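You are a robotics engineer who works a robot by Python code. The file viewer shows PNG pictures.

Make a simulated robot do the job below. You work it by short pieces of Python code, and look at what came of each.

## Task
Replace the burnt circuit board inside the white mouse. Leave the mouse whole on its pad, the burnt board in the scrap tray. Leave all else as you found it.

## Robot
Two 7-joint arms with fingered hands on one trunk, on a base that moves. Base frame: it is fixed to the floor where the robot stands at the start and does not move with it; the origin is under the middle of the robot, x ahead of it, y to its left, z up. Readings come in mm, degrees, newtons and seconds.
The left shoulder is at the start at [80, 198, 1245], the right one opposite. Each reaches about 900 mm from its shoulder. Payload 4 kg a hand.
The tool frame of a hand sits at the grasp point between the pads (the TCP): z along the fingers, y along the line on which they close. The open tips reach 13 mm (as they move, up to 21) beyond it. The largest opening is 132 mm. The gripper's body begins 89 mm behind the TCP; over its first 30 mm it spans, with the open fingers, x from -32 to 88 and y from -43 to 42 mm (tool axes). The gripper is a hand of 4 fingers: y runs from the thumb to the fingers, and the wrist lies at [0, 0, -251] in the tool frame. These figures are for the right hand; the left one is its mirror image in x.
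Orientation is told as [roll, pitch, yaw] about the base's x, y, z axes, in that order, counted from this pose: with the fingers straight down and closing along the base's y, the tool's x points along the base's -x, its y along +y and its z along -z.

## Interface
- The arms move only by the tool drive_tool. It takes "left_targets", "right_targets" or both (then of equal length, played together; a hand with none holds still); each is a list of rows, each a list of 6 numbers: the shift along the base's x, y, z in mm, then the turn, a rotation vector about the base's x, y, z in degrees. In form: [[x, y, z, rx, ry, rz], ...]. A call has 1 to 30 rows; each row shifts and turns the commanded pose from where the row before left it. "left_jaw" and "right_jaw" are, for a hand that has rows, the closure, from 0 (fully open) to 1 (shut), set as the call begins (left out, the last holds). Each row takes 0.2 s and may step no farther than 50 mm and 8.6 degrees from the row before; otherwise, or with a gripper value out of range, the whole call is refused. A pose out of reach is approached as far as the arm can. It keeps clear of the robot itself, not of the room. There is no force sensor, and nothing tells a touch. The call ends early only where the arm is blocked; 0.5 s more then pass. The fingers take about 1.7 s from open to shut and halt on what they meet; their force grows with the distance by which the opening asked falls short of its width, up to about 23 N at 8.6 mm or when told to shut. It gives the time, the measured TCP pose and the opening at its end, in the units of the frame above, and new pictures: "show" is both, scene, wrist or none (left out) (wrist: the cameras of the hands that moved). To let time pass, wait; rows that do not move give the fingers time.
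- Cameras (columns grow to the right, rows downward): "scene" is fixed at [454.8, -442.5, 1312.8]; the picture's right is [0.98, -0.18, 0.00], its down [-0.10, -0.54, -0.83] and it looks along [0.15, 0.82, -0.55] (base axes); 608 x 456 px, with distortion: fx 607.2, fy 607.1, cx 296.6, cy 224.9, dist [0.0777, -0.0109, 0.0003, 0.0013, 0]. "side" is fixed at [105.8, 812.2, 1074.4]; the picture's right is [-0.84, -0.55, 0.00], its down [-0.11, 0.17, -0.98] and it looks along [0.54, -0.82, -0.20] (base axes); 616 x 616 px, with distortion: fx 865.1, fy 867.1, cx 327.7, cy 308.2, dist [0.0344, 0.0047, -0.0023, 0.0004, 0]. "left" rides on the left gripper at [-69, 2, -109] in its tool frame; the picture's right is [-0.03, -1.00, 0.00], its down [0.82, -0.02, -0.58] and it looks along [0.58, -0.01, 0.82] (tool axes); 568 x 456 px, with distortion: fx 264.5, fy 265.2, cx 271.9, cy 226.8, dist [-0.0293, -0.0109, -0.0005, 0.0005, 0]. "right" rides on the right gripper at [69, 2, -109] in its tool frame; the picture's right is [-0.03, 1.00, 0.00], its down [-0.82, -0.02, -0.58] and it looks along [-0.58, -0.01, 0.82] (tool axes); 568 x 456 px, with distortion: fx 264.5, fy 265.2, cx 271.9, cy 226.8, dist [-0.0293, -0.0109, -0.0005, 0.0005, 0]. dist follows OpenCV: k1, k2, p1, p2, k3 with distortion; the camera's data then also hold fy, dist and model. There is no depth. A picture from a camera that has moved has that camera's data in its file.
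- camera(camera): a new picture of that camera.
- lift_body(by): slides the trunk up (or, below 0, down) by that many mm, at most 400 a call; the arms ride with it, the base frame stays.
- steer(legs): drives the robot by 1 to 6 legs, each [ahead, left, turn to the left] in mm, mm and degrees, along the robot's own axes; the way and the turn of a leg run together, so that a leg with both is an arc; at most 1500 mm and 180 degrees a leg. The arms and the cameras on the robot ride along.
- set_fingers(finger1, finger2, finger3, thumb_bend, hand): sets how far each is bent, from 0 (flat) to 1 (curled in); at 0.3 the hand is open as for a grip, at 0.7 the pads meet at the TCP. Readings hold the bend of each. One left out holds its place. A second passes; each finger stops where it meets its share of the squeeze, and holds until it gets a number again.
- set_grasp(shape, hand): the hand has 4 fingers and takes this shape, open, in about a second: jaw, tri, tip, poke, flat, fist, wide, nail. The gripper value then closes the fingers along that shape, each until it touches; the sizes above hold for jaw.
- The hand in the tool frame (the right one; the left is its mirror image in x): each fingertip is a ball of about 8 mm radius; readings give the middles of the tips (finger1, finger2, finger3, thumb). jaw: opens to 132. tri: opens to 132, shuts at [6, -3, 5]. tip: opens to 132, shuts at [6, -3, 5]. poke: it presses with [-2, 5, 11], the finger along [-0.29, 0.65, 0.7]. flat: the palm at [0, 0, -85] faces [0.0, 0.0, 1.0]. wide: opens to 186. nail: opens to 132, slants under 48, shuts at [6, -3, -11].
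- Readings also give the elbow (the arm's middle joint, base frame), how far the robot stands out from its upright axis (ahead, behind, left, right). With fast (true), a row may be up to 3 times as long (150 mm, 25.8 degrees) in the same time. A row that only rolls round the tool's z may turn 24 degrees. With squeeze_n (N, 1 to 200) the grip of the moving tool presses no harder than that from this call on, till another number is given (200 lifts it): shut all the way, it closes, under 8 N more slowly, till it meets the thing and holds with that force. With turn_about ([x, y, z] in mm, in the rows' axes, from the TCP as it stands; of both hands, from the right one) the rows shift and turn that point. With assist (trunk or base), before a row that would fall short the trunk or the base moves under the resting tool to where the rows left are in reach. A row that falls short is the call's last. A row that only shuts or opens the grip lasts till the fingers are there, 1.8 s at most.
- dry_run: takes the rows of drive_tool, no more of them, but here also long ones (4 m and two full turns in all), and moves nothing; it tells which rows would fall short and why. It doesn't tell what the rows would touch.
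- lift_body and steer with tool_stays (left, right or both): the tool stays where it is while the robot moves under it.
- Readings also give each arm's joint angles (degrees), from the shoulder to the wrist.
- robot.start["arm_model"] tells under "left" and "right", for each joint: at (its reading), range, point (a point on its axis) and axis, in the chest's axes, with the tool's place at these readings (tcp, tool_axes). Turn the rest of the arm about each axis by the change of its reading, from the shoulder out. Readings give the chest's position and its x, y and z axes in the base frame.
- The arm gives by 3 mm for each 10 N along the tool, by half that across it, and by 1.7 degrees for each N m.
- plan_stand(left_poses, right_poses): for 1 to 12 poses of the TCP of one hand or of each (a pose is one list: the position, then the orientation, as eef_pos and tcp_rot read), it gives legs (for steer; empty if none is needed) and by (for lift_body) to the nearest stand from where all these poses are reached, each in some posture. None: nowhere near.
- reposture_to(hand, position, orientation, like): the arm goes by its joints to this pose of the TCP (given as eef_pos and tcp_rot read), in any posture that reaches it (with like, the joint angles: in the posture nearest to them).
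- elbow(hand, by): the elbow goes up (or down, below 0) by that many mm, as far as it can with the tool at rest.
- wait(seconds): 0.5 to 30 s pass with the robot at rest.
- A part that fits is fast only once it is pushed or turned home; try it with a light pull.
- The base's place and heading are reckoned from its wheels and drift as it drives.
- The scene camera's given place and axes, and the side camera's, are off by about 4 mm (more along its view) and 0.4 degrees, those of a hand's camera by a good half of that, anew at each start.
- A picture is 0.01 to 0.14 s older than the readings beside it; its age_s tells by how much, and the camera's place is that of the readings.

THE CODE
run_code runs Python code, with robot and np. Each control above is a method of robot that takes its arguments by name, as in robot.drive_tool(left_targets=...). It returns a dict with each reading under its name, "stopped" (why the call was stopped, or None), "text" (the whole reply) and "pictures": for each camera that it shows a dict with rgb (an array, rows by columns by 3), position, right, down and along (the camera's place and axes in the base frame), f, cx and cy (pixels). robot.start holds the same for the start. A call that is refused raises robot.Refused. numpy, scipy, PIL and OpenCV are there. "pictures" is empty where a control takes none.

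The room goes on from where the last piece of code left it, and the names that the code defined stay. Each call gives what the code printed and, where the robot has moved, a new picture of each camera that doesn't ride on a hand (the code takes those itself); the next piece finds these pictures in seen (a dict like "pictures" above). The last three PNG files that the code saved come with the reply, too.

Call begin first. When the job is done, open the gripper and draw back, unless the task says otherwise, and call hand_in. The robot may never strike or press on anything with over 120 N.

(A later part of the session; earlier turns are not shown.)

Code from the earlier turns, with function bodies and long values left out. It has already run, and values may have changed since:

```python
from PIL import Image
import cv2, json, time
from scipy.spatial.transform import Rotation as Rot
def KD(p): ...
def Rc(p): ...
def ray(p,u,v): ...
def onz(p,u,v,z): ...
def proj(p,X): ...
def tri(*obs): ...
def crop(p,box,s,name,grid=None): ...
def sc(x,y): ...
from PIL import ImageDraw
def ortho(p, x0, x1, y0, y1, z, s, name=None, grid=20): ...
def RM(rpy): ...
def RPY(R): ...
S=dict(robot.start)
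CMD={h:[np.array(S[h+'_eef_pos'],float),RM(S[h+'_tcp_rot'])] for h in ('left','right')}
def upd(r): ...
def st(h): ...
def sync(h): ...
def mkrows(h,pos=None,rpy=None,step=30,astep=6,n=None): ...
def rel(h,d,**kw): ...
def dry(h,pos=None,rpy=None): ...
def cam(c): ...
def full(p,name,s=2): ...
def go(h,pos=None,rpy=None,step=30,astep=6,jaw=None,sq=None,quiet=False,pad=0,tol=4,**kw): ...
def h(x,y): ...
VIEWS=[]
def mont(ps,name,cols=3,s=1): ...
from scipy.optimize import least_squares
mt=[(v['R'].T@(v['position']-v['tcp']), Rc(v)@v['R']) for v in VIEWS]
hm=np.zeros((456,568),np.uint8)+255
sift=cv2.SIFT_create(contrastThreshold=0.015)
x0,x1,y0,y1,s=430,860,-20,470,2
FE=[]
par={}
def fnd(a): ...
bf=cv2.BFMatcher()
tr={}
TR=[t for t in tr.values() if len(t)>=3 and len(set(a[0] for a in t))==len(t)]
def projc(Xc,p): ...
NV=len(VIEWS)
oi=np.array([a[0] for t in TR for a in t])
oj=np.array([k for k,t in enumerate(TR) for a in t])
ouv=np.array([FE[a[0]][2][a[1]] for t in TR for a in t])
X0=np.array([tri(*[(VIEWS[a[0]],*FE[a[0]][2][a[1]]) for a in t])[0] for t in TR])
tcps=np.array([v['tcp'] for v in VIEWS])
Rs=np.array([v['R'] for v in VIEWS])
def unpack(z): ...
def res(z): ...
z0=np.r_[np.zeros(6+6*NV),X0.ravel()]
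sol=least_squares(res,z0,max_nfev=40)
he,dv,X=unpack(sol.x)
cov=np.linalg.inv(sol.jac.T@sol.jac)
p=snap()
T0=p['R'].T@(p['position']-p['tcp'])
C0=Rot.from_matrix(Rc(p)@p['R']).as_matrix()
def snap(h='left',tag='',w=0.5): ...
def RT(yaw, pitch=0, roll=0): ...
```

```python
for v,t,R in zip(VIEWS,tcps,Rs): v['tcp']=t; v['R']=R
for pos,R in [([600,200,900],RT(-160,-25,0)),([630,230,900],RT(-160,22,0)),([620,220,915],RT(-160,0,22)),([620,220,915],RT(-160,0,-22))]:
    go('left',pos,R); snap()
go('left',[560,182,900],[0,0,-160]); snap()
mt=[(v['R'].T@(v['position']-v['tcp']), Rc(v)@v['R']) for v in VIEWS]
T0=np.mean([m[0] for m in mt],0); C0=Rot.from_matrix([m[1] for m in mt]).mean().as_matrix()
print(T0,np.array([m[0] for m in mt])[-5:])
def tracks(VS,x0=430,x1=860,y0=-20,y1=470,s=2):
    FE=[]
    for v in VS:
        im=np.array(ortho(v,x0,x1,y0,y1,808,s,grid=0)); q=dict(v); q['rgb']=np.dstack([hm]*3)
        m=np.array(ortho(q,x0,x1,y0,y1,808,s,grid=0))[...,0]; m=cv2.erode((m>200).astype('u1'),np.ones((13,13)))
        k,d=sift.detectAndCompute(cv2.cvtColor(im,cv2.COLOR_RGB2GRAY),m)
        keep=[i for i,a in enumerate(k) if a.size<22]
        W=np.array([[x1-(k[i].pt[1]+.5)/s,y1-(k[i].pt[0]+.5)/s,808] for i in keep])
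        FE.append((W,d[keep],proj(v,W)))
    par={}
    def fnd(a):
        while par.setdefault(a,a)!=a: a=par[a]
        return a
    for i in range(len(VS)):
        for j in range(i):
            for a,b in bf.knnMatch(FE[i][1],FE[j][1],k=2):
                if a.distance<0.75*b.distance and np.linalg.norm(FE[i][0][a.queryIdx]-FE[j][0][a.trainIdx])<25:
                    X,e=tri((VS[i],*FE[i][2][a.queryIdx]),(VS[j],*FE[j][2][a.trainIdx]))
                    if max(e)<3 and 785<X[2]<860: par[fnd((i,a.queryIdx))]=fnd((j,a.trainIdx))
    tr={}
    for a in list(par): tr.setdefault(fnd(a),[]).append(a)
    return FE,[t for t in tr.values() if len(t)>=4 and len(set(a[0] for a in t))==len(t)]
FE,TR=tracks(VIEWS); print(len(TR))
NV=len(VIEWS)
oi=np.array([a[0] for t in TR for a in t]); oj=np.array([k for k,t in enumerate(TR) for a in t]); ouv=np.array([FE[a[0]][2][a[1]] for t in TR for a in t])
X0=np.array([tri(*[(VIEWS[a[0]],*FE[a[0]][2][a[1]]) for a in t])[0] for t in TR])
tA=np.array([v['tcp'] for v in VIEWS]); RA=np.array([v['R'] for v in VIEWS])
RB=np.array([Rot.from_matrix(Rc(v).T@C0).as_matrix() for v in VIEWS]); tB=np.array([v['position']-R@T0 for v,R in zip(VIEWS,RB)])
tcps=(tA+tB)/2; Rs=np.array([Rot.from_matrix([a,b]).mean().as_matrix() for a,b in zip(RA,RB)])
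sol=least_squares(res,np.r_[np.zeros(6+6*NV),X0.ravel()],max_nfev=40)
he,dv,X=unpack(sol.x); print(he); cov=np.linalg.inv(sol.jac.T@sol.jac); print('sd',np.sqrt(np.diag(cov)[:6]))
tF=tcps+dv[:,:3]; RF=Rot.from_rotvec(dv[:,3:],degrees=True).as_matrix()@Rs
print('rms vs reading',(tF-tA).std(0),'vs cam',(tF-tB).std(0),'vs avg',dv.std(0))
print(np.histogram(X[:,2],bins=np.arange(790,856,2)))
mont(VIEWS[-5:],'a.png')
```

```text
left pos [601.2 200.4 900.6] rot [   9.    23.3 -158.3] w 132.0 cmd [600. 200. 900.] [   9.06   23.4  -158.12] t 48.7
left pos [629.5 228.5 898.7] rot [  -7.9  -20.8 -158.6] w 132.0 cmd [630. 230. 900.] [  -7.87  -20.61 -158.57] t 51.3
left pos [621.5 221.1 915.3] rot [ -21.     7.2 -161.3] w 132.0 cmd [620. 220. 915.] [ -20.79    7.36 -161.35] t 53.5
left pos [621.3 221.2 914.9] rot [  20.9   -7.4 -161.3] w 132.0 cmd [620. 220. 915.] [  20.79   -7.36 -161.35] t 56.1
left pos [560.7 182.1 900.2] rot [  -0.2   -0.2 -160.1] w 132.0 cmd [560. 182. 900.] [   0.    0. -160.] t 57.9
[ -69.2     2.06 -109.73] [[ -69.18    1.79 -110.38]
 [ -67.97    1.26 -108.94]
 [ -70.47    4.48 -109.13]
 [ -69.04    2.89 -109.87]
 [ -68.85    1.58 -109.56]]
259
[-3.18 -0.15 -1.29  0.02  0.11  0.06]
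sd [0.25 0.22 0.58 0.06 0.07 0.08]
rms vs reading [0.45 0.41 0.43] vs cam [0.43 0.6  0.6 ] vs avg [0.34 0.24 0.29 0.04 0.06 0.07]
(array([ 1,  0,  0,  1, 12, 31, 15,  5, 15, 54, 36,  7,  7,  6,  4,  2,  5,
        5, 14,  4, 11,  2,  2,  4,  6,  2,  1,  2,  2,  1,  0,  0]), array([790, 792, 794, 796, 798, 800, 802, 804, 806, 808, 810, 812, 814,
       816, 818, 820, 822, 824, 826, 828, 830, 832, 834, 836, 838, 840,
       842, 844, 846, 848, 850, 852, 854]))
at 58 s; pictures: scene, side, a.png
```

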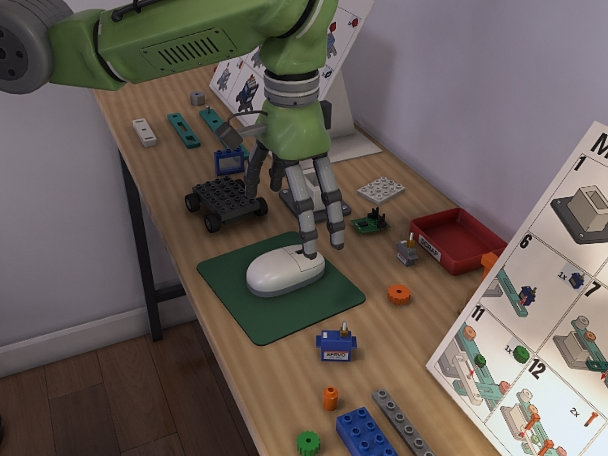

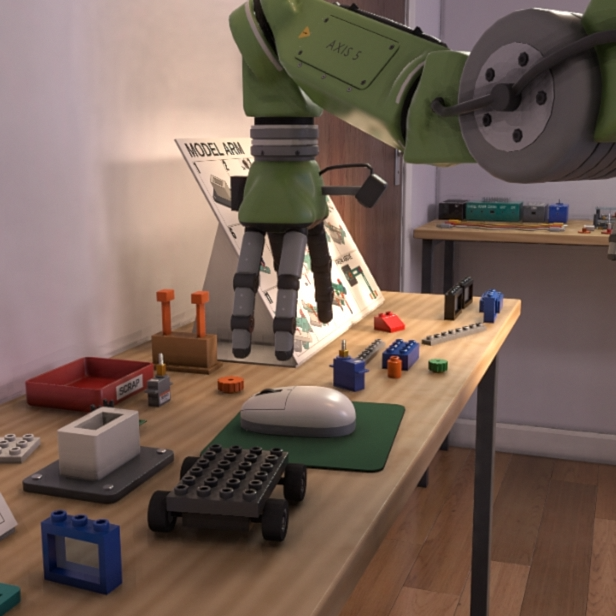

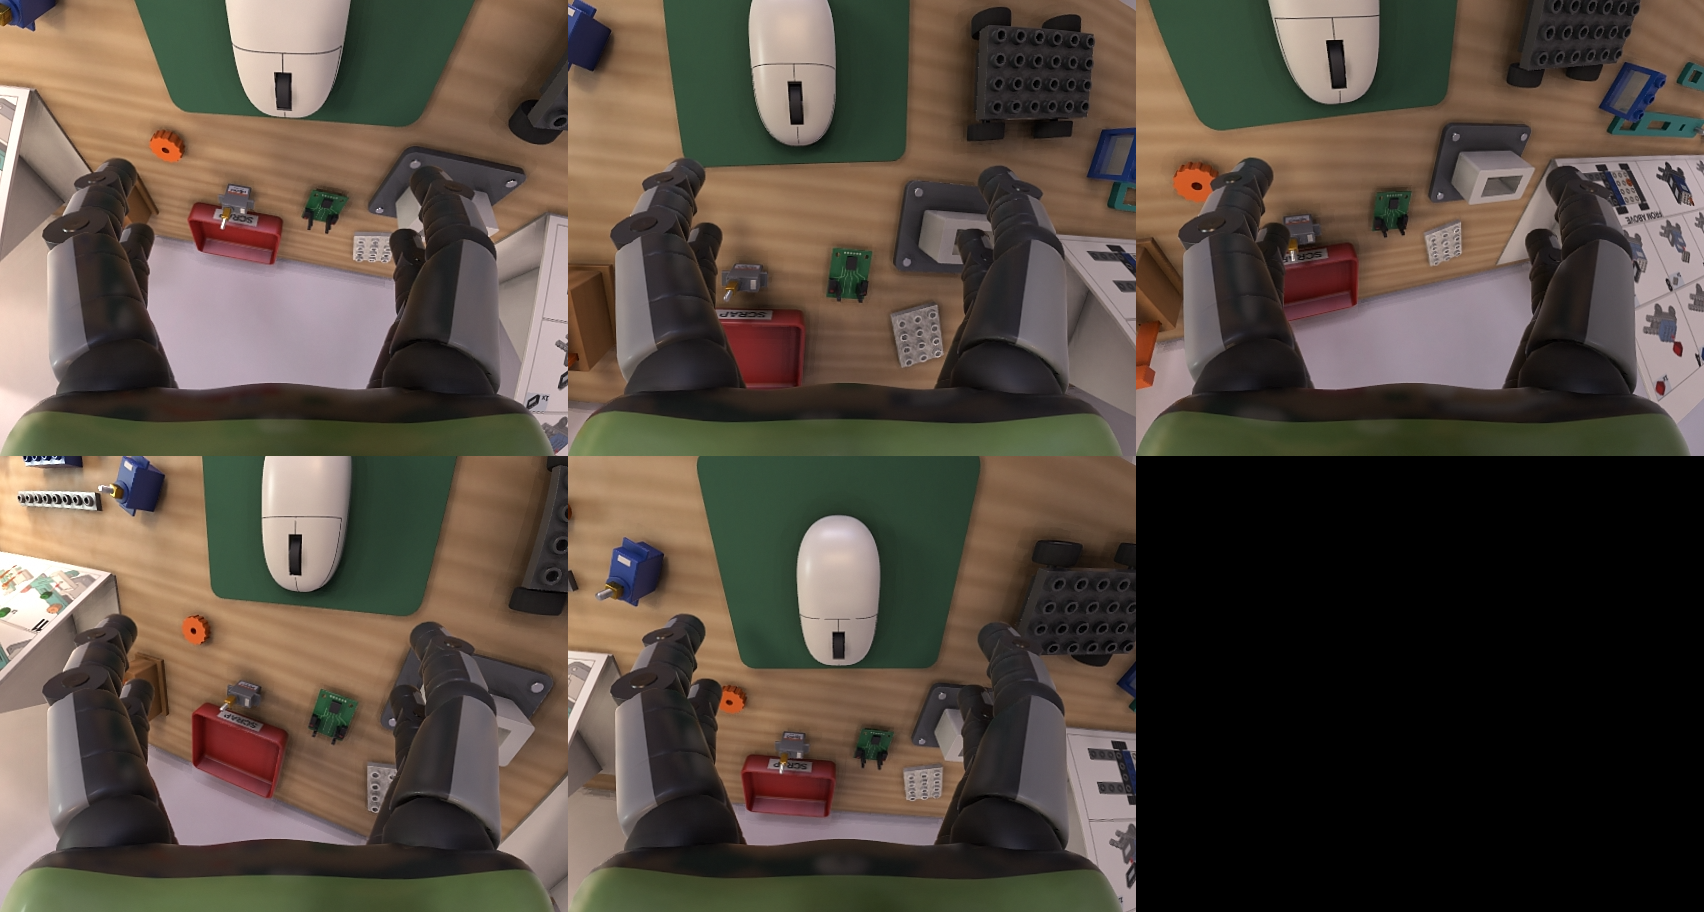

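```python
TC=T0+he[:3]; CC=Rot.from_rotvec(he[3:],degrees=True).as_matrix()@C0
def setpose(v,t,R):
    v['tcp']=np.array(t); v['R']=R; v['position']=t+R@TC; M=CC@R.T
    v['right'],v['down'],v['along']=M
for v,t,R in zip(VIEWS,tF,RF): setpose(v,t,R)
MAPX=X.copy(); 
MAPD=np.array([FE[a[0]][1][a[1]] for t in TR for a in t]); MAPI=oj.copy()
# per-track quality
e=np.linalg.norm(sol.fun[:2*len(oi)].reshape(-1,2),axis=1)*.5
q=np.array([e[oj==k].max() for k in range(len(TR))])
def mloc(P): # mouse-ish exclusion
    return np.linalg.norm(P[:,:2]-[550,178],axis=1)<75
def bloc(P): return np.linalg.norm(P[:,:2]-[695,272],axis=1)<45
MAPOK=(q<1.0)&~mloc(MAPX)&~bloc(MAPX); print(MAPOK.sum())
# mouse frame
def MF(c,yaw):
    a=np.radians(yaw); return np.array(c,float),np.array([[np.cos(a),-np.sin(a),0],[np.sin(a),np.cos(a),0],[0,0,1]])
def orthoF(p,F,xr,yr,z,s,name=None,grid=10,plane='xy'):
    # in frame F: up=+x, right=-y (plane xy); plane 'xz': right=+x, up=+z at y=z
    c,R=F
    W=int((yr[1]-yr[0])*s);H=int((xr[1]-xr[0])*s)
    if plane=='xy':
        ys=yr[1]-(np.arange(W)+.5)/s; xs=xr[1]-(np.arange(H)+.5)/s
        Y,Xx=np.meshgrid(ys,xs); P=np.stack([Xx.ravel(),Y.ravel(),np.full(Xx.size,z)],1)
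    else:
        hs=yr[0]+(np.arange(W)+.5)/s; vs=xr[1]-(np.arange(H)+.5)/s
        A,B=np.meshgrid(hs,vs)
        P=np.stack([A.ravel(),np.full(A.size,z),B.ravel()],1) if plane=='xz' else np.stack([np.full(A.size,z),A.ravel(),B.ravel()],1)
    Xc=((P@R.T+c)-p['position'])@Rc(p).T; uv=projc(Xc,p); uv[Xc[:,2]<1]=-10
    out=cv2.remap(p['rgb'],uv[:,0].reshape(H,W).astype('f4'),uv[:,1].reshape(H,W).astype('f4'),cv2.INTER_CUBIC)
    im=Image.fromarray(out)
    if grid:
        d=ImageDraw.Draw(im)
        fx=(lambda g:(yr[1]-g)*s) if plane=='xy' else (lambda g:(g-yr[0])*s)
        for gx in range(int(np.ceil(xr[0]/grid))*grid,int(xr[1])+1,grid):
            d.text((2,(xr[1]-gx)*s-5),str(gx),fill=(255,255,0))
            for gy in range(int(np.ceil(yr[0]/grid))*grid,int(yr[1])+1,grid):
                a,b=fx(gy),(xr[1]-gx)*s
                d.line([(a-2,b),(a+2,b)],fill=(0,255,255)); d.line([(a,b-2),(a,b+2)],fill=(0,255,255))
        for gy in range(int(np.ceil(yr[0]/grid))*grid,int(yr[1])+1,grid):
            d.text((fx(gy)-8,2),str(gy),fill=(255,255,0))
    if name: im.save(name)
    return im
# visual hull of the mouse
def mmask(v):
    a=v['rgb'].astype(int); g=(a[...,1]-a[...,0]>6)
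    return g
F0=MF([550,178,0],21)
gx,gy,gz=np.meshgrid(np.arange(-70,70,.5),np.arange(-45,45,.5),np.arange(803,846,2.),indexing='ij')
G=np.stack([gx.ravel(),gy.ravel(),gz.ravel()],1); Gw=G@F0[1].T+F0[0]
occ=np.ones(len(G),bool)
for v in VIEWS:
    Xc=(Gw-v['position'])@Rc(v).T; uv=projc(Xc,v); ok=(uv[:,0]>1)&(uv[:,0]<566)&(uv[:,1]>1)&(uv[:,1]<454)
    m=mmask(v)&(hm>0); ui=np.round(uv[ok]).astype(int); o=np.zeros(len(G),bool); o[ok]=m[ui[:,1],ui[:,0]]; occ&=~o
occ=occ.reshape(gx.shape)
for k in range(0,gz.shape[2]):
    o=occ[:,:,k]; 
    if o.any():
        n,lab,stt,_=cv2.connectedComponentsWithStats(o.astype('u1')); o=lab==(1+np.argmax(stt[1:,4]))
        P=np.stack([gx[:,:,k][o],gy[:,:,k][o]],1); w,V=np.linalg.eigh(np.cov(P.T))
        print(gz[0,0,k],P.min(0),P.max(0),P.mean(0),round(np.degrees(np.arctan(V[1,1]/V[0,1])),2))
mont([orthoF(VIEWS[i],F0,(-70,70),(-45,45),812,5) for i in (2,4,5,18)],'a.png',4)
crop(cam('side'),(220,370,380,450),8,'b.png',10)
```

```text
89
803.0 [-46.5 -30. ] [56.  27.5] [ 3.27 -1.38] 1.25
805.0 [-45.  -30.5] [56.5 28. ] [ 4.   -1.42] 1.14
807.0 [-44.  -30.5] [57. 28.] [ 4.68 -1.44] 1.05
809.0 [-42.5 -31. ] [57.  28.5] [ 5.24 -1.47] 1.02
811.0 [-41. -31.] [57.  28.5] [ 5.79 -1.48] 0.88
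813.0 [-39.5 -31. ] [57.  28.5] [ 6.35 -1.48] 0.87
815.0 [-38.5 -31.5] [57. 28.] [ 6.85 -1.51] 0.79
817.0 [-37.  -31.5] [56.5 28. ] [ 7.29 -1.54] 0.82
819.0 [-35.5 -31.5] [56. 28.] [ 7.77 -1.6 ] 0.84
821.0 [-34. -31.] [55.5 27.5] [ 8.14 -1.66] 0.84
823.0 [-33.  -30.5] [54.5 27.5] [ 8.44 -1.68] 0.82
825.0 [-31.5 -30.5] [53.5 27. ] [ 8.57 -1.65] 0.62
827.0 [-30. -30.] [52.  26.5] [ 8.62 -1.66] 0.69
829.0 [-28.5 -29.5] [51. 26.] [ 8.66 -1.66] 0.5
831.0 [-27.5 -29. ] [49.5 25.5] [ 8.67 -1.75] 0.45
833.0 [-26. -28.] [48.5 24.5] [ 8.72 -1.88] 0.29
835.0 [-24.5 -27.5] [47.5 23. ] [ 8.8  -2.06] 0.5
837.0 [-23.  -26.5] [46. 22.] [ 8.92 -2.26] 0.65
839.0 [-21.5 -25.5] [45.  20.5] [ 9.14 -2.45] 0.95
841.0 [-20.5 -25. ] [43.5 19.5] [ 9.15 -2.63] 1.21
843.0 [-19. -24.] [42.5 18. ] [ 9.26 -2.84] 1.51
845.0 [-17.5 -23. ] [41.  16.5] [ 9.42 -3.02] 1.89
at 58 s; pictures: a.png, b.png
```

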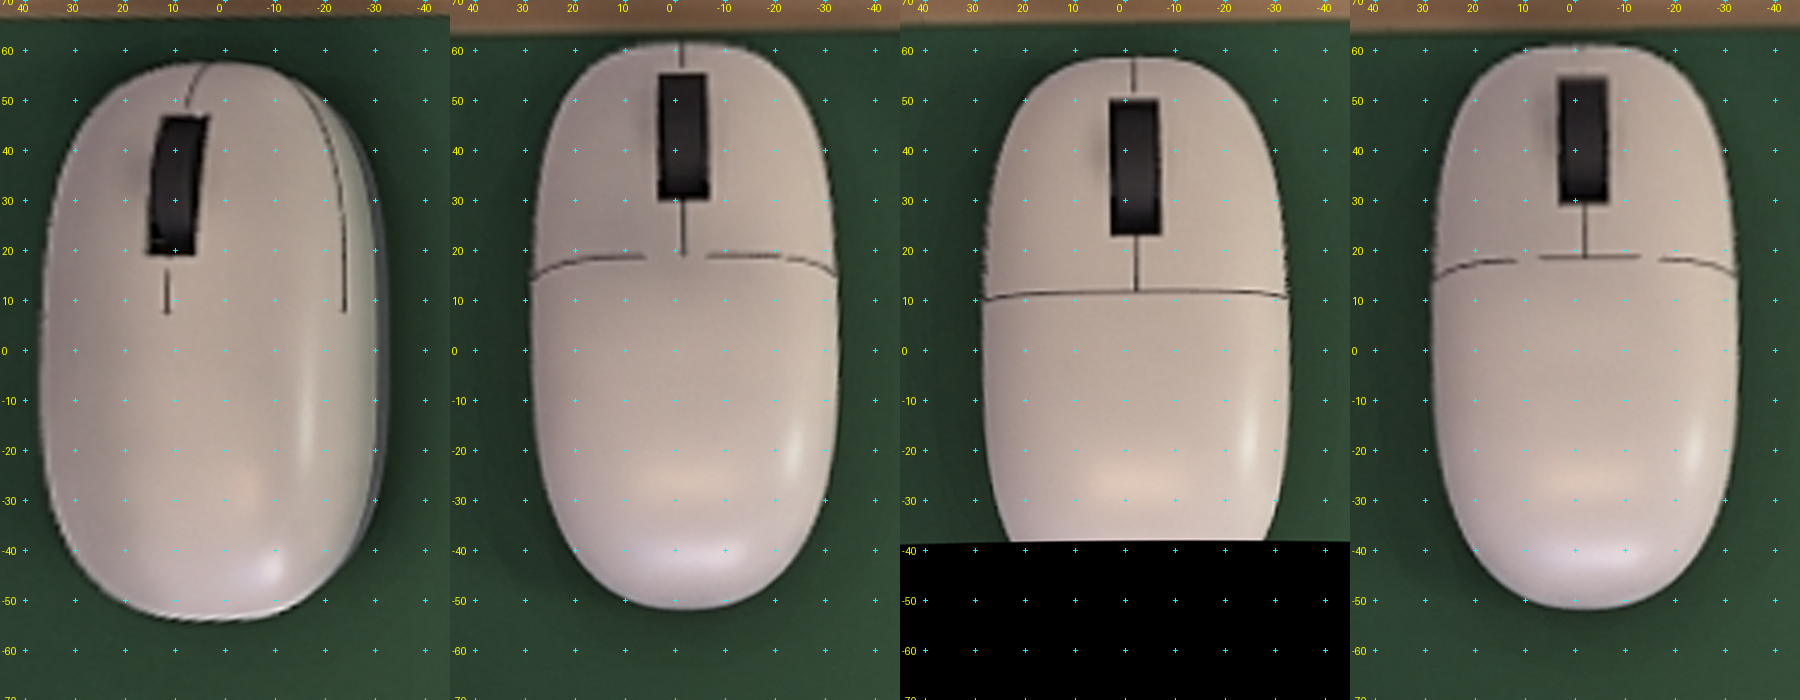

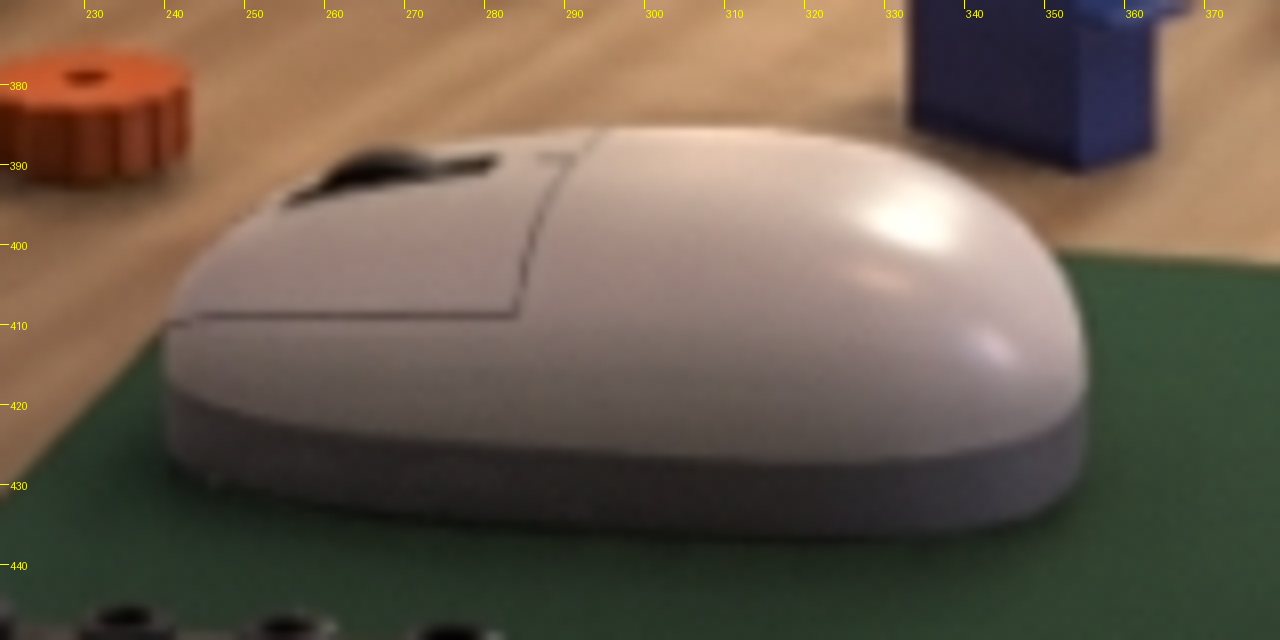

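```python
MOUSE=MF(F0[0]+F0[1]@np.array([2.7,-1.8,0]),21.7); MYAW=21.7; print(MOUSE[0])
def W(F,p): return F[0]+F[1]@np.array(p,float)
def Lc(F,P): return (np.array(P,float)-F[0])@F[1]
def locate(v,mask=None,verbose=True):
    x0,x1,y0,y1,s=430,860,-20,470,2
    im=np.array(ortho(v,x0,x1,y0,y1,808,s,grid=0))
    k,d=sift.detectAndCompute(cv2.cvtColor(im,cv2.COLOR_RGB2GRAY),None)
    if d is None: return
    Wp=np.array([[x1-(a.pt[1]+.5)/s,y1-(a.pt[0]+.5)/s,808] for a in k]); uv=projc((Wp-v['position'])@Rc(v).T,v)
    Xs=[];us=[]
    for j in np.where(MAPOK)[0]:
        Xc=((MAPX[j]-v['position'])@Rc(v).T)[None]
        if Xc[0,2]<30: continue
        u=projc(Xc,v)[0]; near=np.where(np.linalg.norm(uv-u,axis=1)<5)[0]
        if len(near)==0: continue
        dd=np.linalg.norm(d[near][:,None]-MAPD[MAPI==j][None],axis=2).min(1)
        if dd.min()<260: Xs.append(MAPX[j]);us.append(uv[near[dd.argmin()]])
    if len(Xs)<5:
        if verbose: print('few map points',len(Xs))
        return
    Xs=np.array(Xs);us=np.array(us); t0,Ra=v['tcp'].copy(),v['R'].copy()
    def f(z):
        R=Rot.from_rotvec(z[3:],degrees=True).as_matrix()@Ra
        e=(projc((((Xs-t0-z[:3])@R)-TC)@CC.T,v)-us)/0.5
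        n=np.linalg.norm(e,axis=1,keepdims=True); e=e*np.sqrt(np.log1p(n*n/2)*2/(n*n+1e-9))
        return np.r_[e.ravel(),z/np.array([.4,.4,.4,.08,.08,.08])]
    z=least_squares(f,np.zeros(6)).x
    setpose(v,t0+z[:3],Rot.from_rotvec(z[3:],degrees=True).as_matrix()@Ra)
    if verbose: print('loc n',len(Xs),'corr',z)
def snap(h='left',tag='',w=0.5,loc=True):
    if w: upd(robot.wait(seconds=w))
    r=robot.camera(camera=h); p=dict(r['pictures'][h])
    tA=np.array(S[h+'_eef_pos'],float); RA=RM(S[h+'_tcp_rot']); p['tag']=tag; p['hand']=h
    p['tips']=np.array(S[h+'_fingertips'],float); p['tcp']=tA; p['R']=RA
    if h=='left':
        RB=Rot.from_matrix(Rc(p).T@C0).as_matrix(); tB=p['position']-RB@T0
        setpose(p,(tA+tB)/2,Rot.from_matrix([RA,RB]).mean().as_matrix())
        if loc: locate(p)
        print('tcp',p['tcp'],RPY(p['R']),'cmd',CMD[h][0])
    VIEWS.append(p); return p
def grip(h,jaw,sq=None,n=1):
    a={h+'_targets':[[0.]*6]*n,h+'_jaw':jaw}
    if sq is not None: a['squeeze_n']=sq
    r=upd(robot.drive_tool(**a)); print('w',S[h+'_gripper_width'],'tips',S[h+'_fingertips'],'bend',S[h+'_bend']); return r
go('left',W(MOUSE,[0,0,865]),[0,0,MYAW-180])
grip('left',0.40)
v=snap(); full(v,'a.png')
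crop(cam('side'),(200,200,420,460),4,'b.png',20)
crop(cam('scene'),(200,130,380,320),5,'c.png',20)
```

```text
[553.17 177.29   0.  ]
left pos [552.5 178.6 864. ] rot [  -0.2   -0.4 -158.1] w 132.0 cmd [553.17 177.29 865.  ] [   0.     0.  -158.3] t 59.1
w 78.4 tips [[-18.9, 46.9, 4.9], [17.7, 47.0, 5.0], [18.7, -47.3, 5.0], [-18.7, -47.1, 5.1]] bend [0.46, 0.46, 0.46, 0.47]
loc n 25 corr [ 0.38 -0.2   0.23 -0.02 -0.03  0.01]
tcp [553.4  177.71 864.44] [  -0.13   -0.37 -158.17] cmd [553.17 177.29 865.  ]
at 62 s; pictures: scene, side, a.png, b.png, c.png
```

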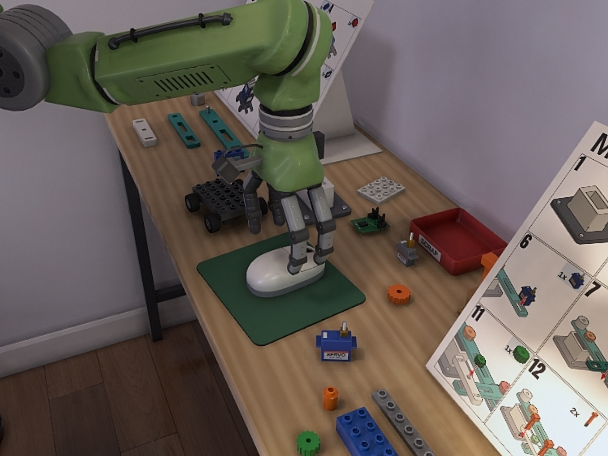

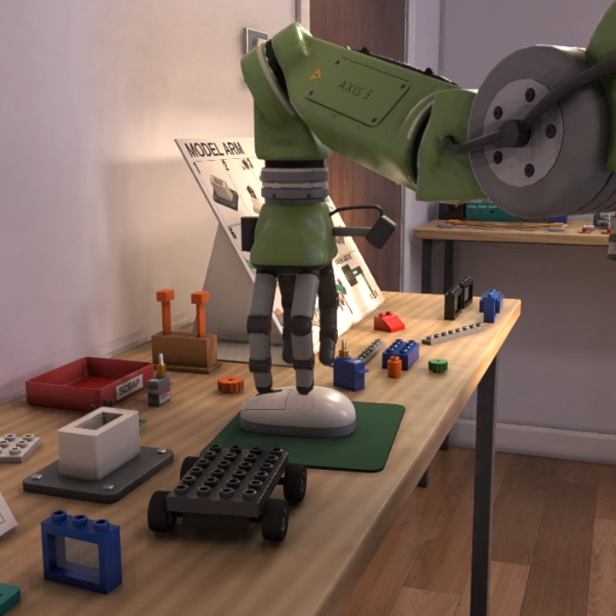

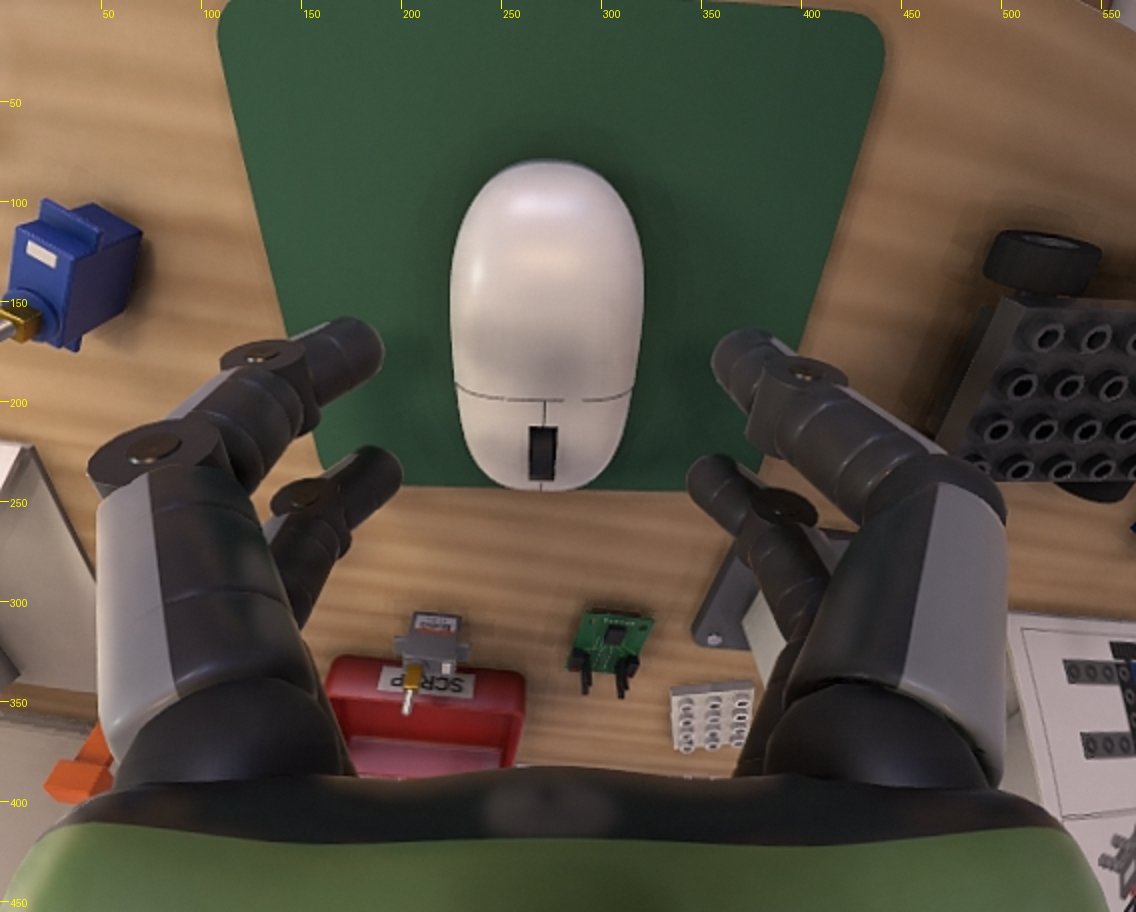

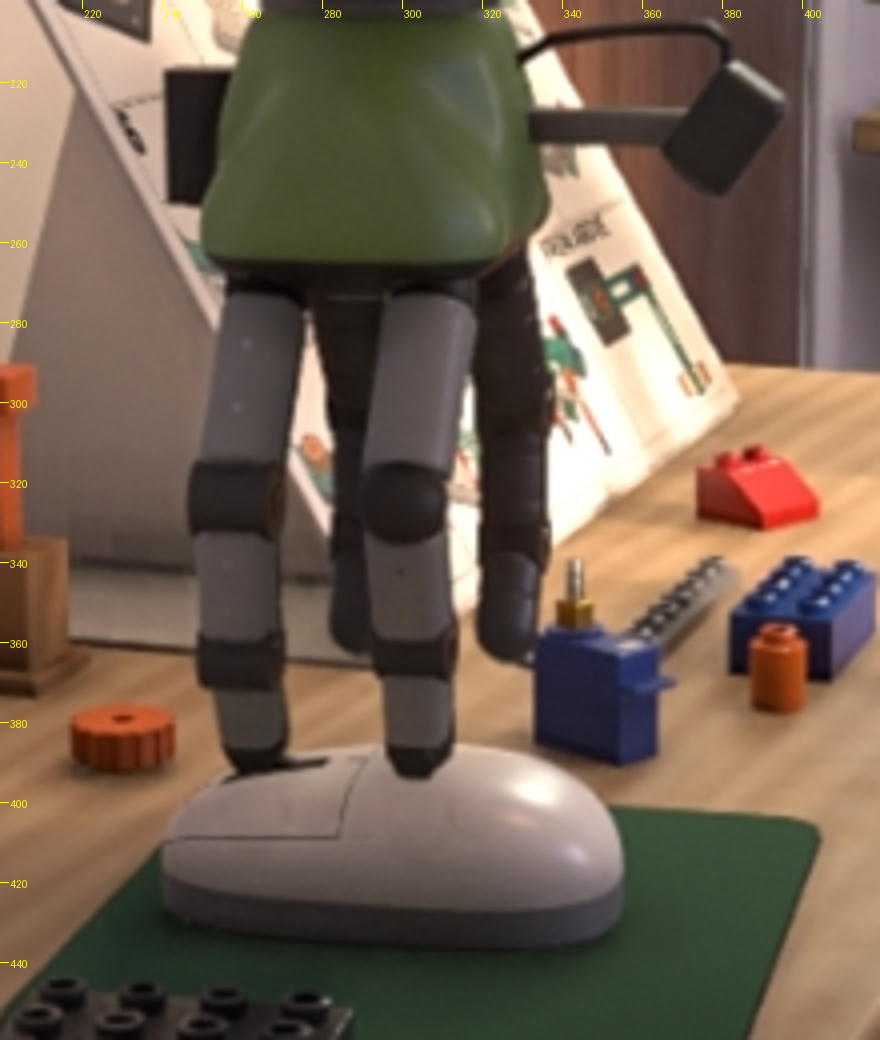

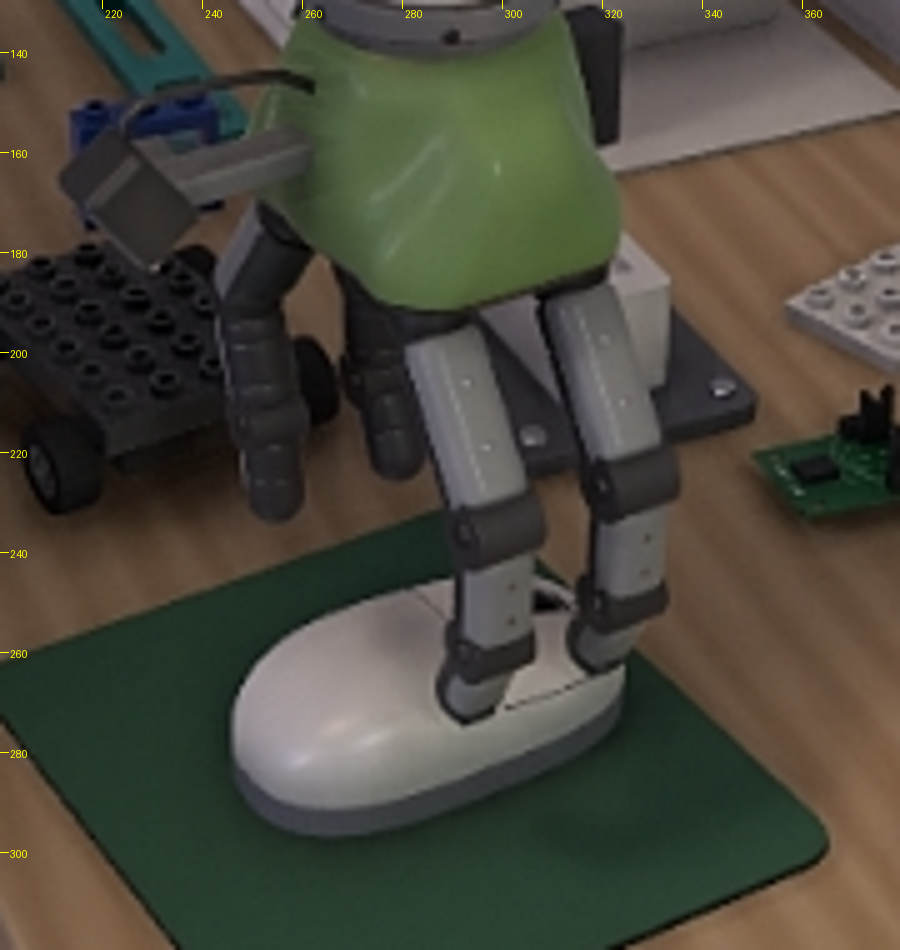

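```python
go('left',W(MOUSE,[-2,0,835]),step=15)
go('left',W(MOUSE,[-2,0,822]),step=7)
v=snap(); SH_PRE=v
grip('left',1.0,sq=7,n=3)
v=snap(); SH_GRIP=v; full(v,'a.png')
s1=cam('side')
rel('left',[0,0,6],step=2)
v=snap(); full(v,'b.png'); print(S['left_gripper_width'])
s2=cam('side')
mont([Image.fromarray(s['rgb']).crop((220,350,380,450)).resize((960,600),Image.BICUBIC) for s in (s1,s2)],'c.png',1)
```

```text
left pos [550.4 176.8 834.7] rot [  -0.2   -0.4 -158.1] w 78.5 cmd [551.31 176.55 835.  ] [   0.     0.  -158.3] t 62.5
left pos [551.7 176.6 820.9] rot [  -0.2   -0.4 -158.1] w 78.5 cmd [551.31 176.55 822.  ] [   0.     0.  -158.3] t 63.3
loc n 7 corr [ 0.61 -0.08 -0.14 -0.06  0.02  0.01]
tcp [551.74 177.32 821.44] [  -0.12   -0.37 -158.17] cmd [551.31 176.55 822.  ]
w 52.2 tips [[-17.8, 33.3, 4.3], [18.7, 35.0, 5.5], [17.7, -33.6, 4.8], [-17.7, -34.0, 5.1]] bend [0.54, 0.54, 0.54, 0.54]
loc n 5 corr [ 0.18 -0.11  0.15 -0.03  0.02  0.05]
tcp [551.26 177.29 821.53] [  -0.15   -0.36 -158.13] cmd [551.31 176.55 822.  ]
left pos [551.6 177.2 826.6] rot [  -0.2   -0.3 -158.1] w 52.2 cmd [551.31 176.55 828.  ] [   0.     0.  -158.3] t 67.2
loc n 10 corr [0.31 0.15 0.25 0.03 0.01 0.03]
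tcp [552.02 177.02 827.06] [  -0.21   -0.34 -158.17] cmd [551.31 176.55 828.  ]
52.2
at 68 s; pictures: scene, side, a.png, b.png, c.png
```

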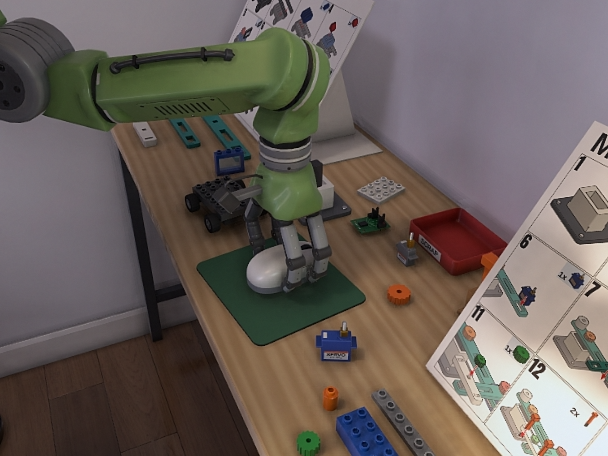

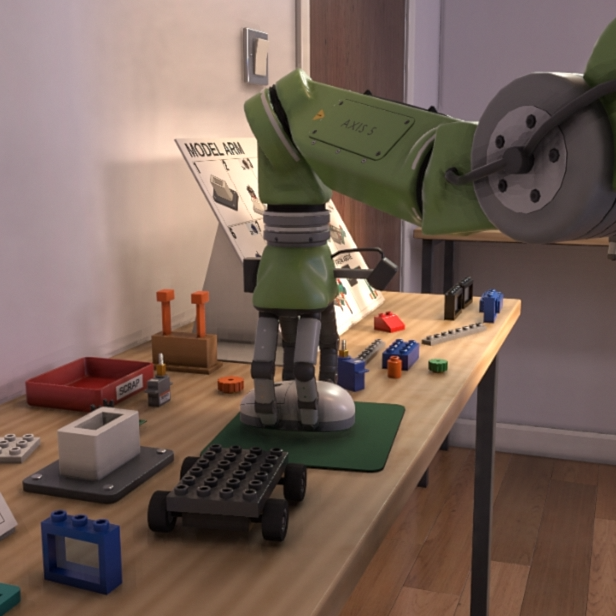

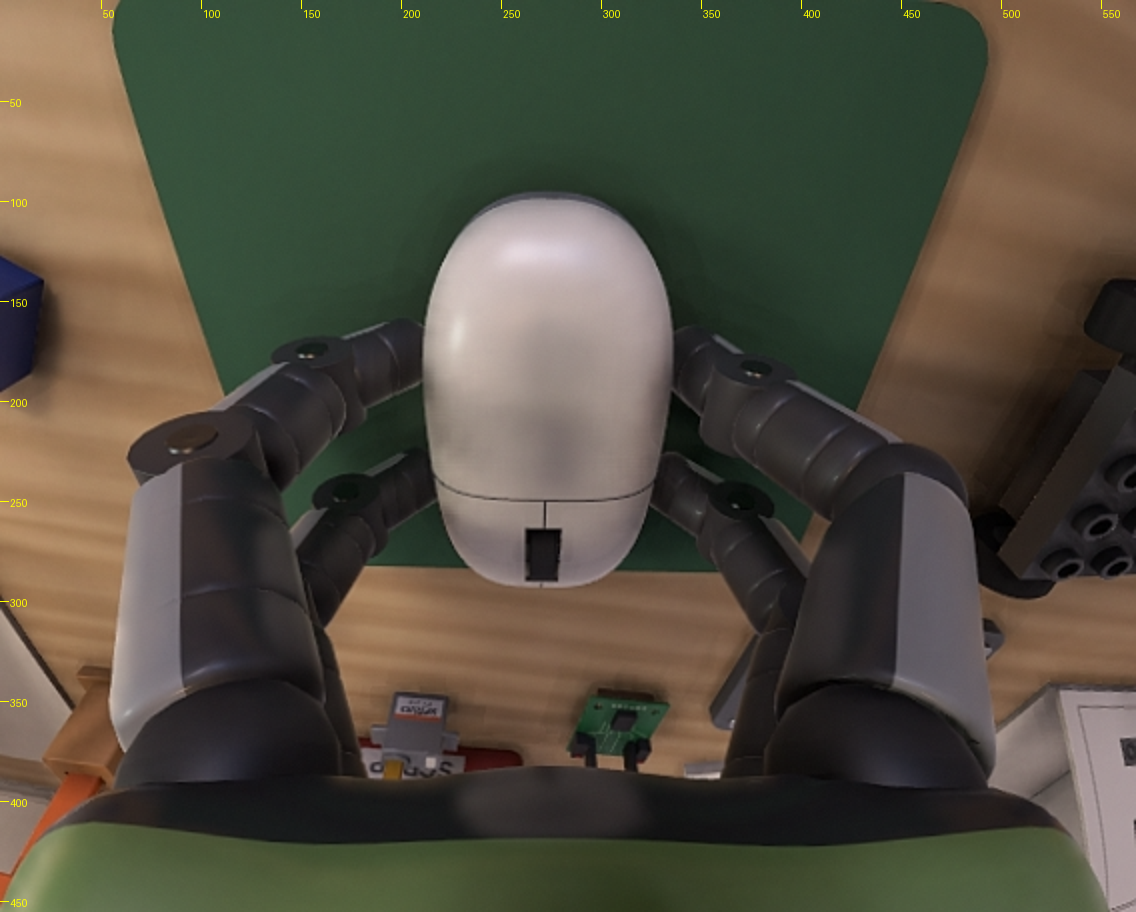

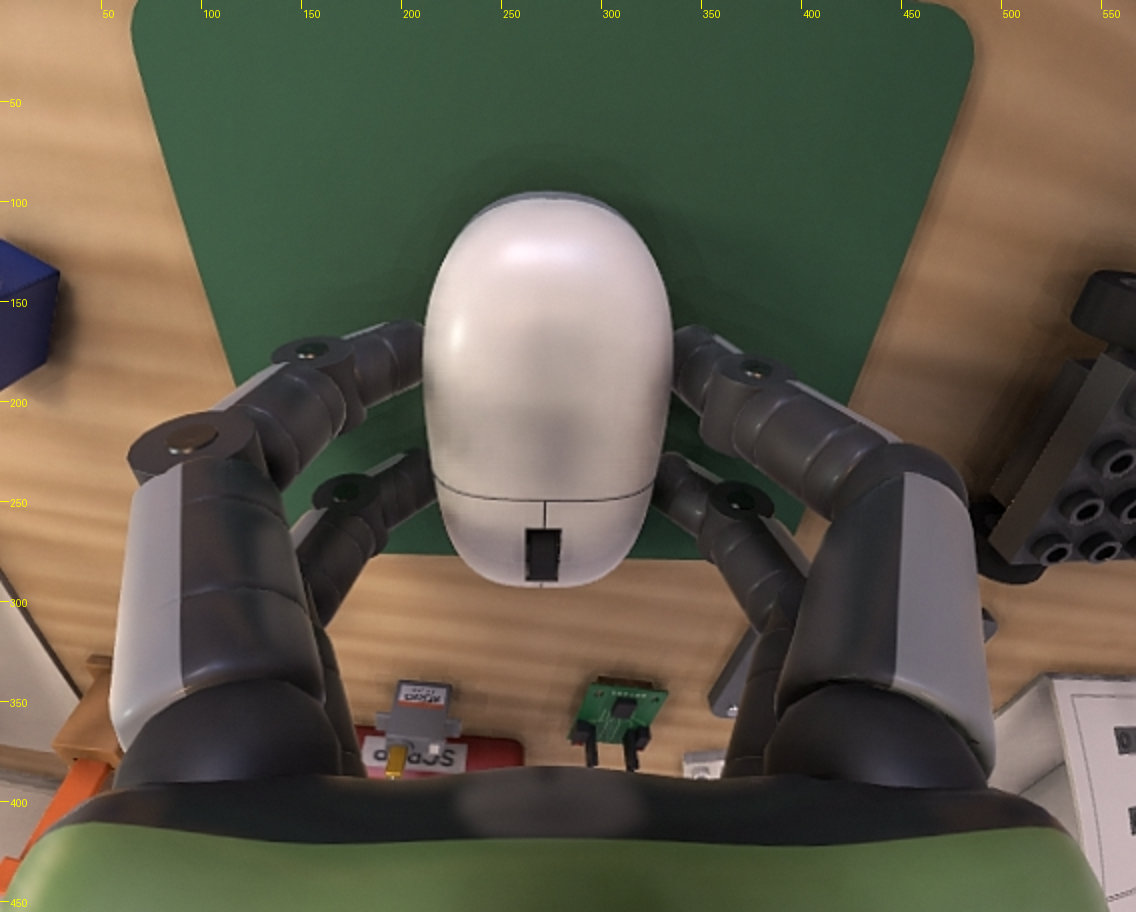

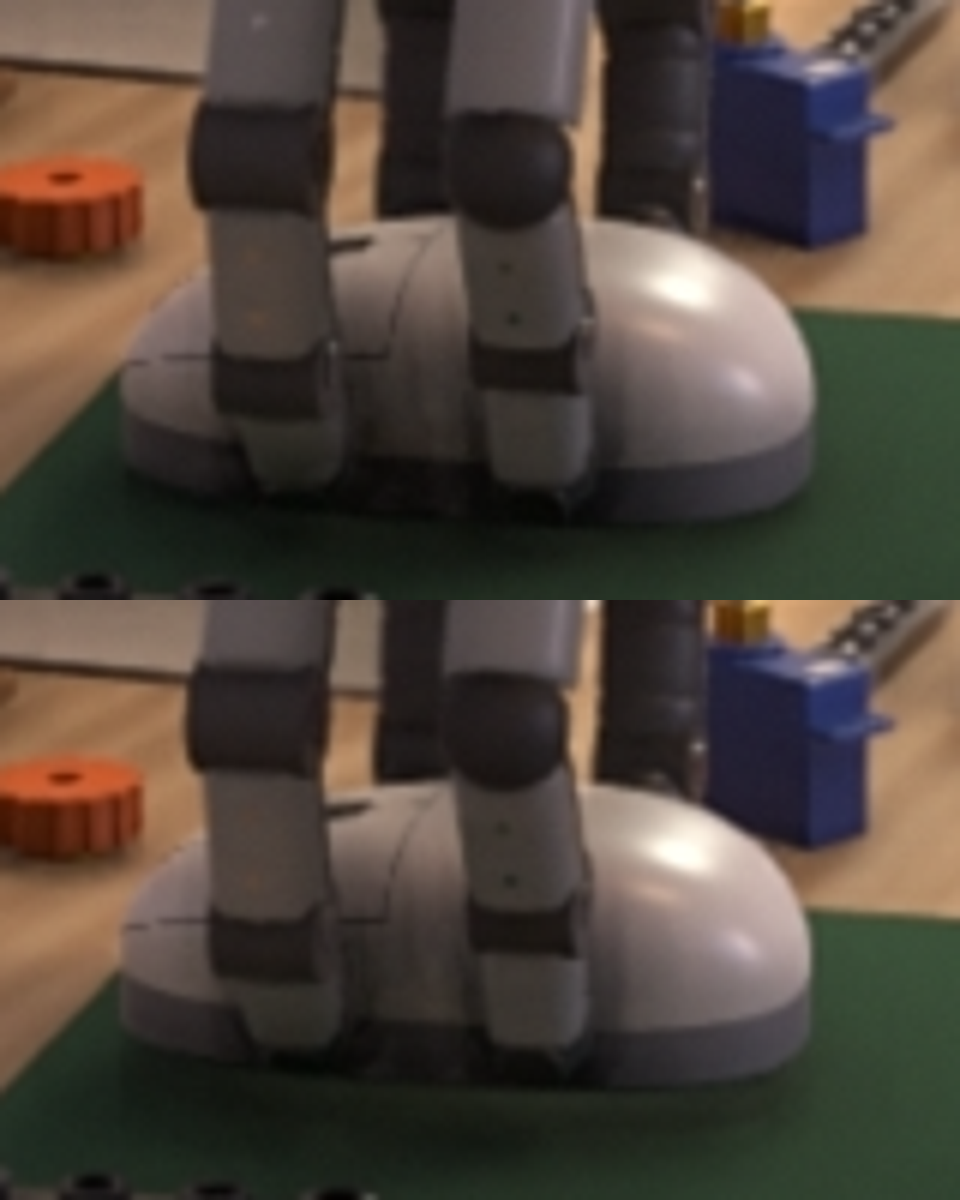

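```python
rel('left',[0,0,-6],step=2)
grip('left',0.40,n=3)
v=snap()
go('left',W(MOUSE,[-2,0,880]),step=15)
v=snap()
SC=cam('scene'); SD=cam('side')
print(np.array([np.r_[j,MAPX[j]] for j in np.where(MAPOK)[0]]).round(1)[:5])
crop(SD,(0,330,420,540),4,'a.png',20)
crop(SC,(180,160,460,380),5,'b.png',20)
```

```text
left pos [550.9 176.  822.5] rot [  -0.2   -0.4 -158.1] w 52.2 cmd [551.31 176.55 822.  ] [   0.     0.  -158.3] t 68.5
w 77.6 tips [[-18.7, 46.5, 5.1], [17.2, 45.9, 5.4], [18.2, -47.2, 4.6], [-18.4, -47.4, 5.1]] bend [0.46, 0.46, 0.46, 0.47]
loc n 12 corr [ 0.38  0.54 -0.28  0.02  0.03  0.02]
tcp [552.01 176.88 821.44] [  -0.16   -0.4  -158.17] cmd [551.31 176.55 822.  ]
left pos [552.3 176.3 878.5] rot [  -0.1   -0.3 -158.1] w 77.6 cmd [551.31 176.55 880.  ] [   0.     0.  -158.3] t 72.0
loc n 28 corr [-0.18 -0.31  0.1  -0.04  0.   -0.07]
tcp [552.35 176.7  879.12] [  -0.18   -0.31 -158.2 ] cmd [551.31 176.55 880.  ]
[[  2.  498.1 261.8 800.5]
 [  4.  441.9 239.8 800.8]
 [  8.  552.4 284.6 799.5]
 [ 11.  630.1 104.1 801. ]
 [ 12.  672.6 315.7 798.7]]
at 73 s; pictures: scene, side, a.png, b.png
```

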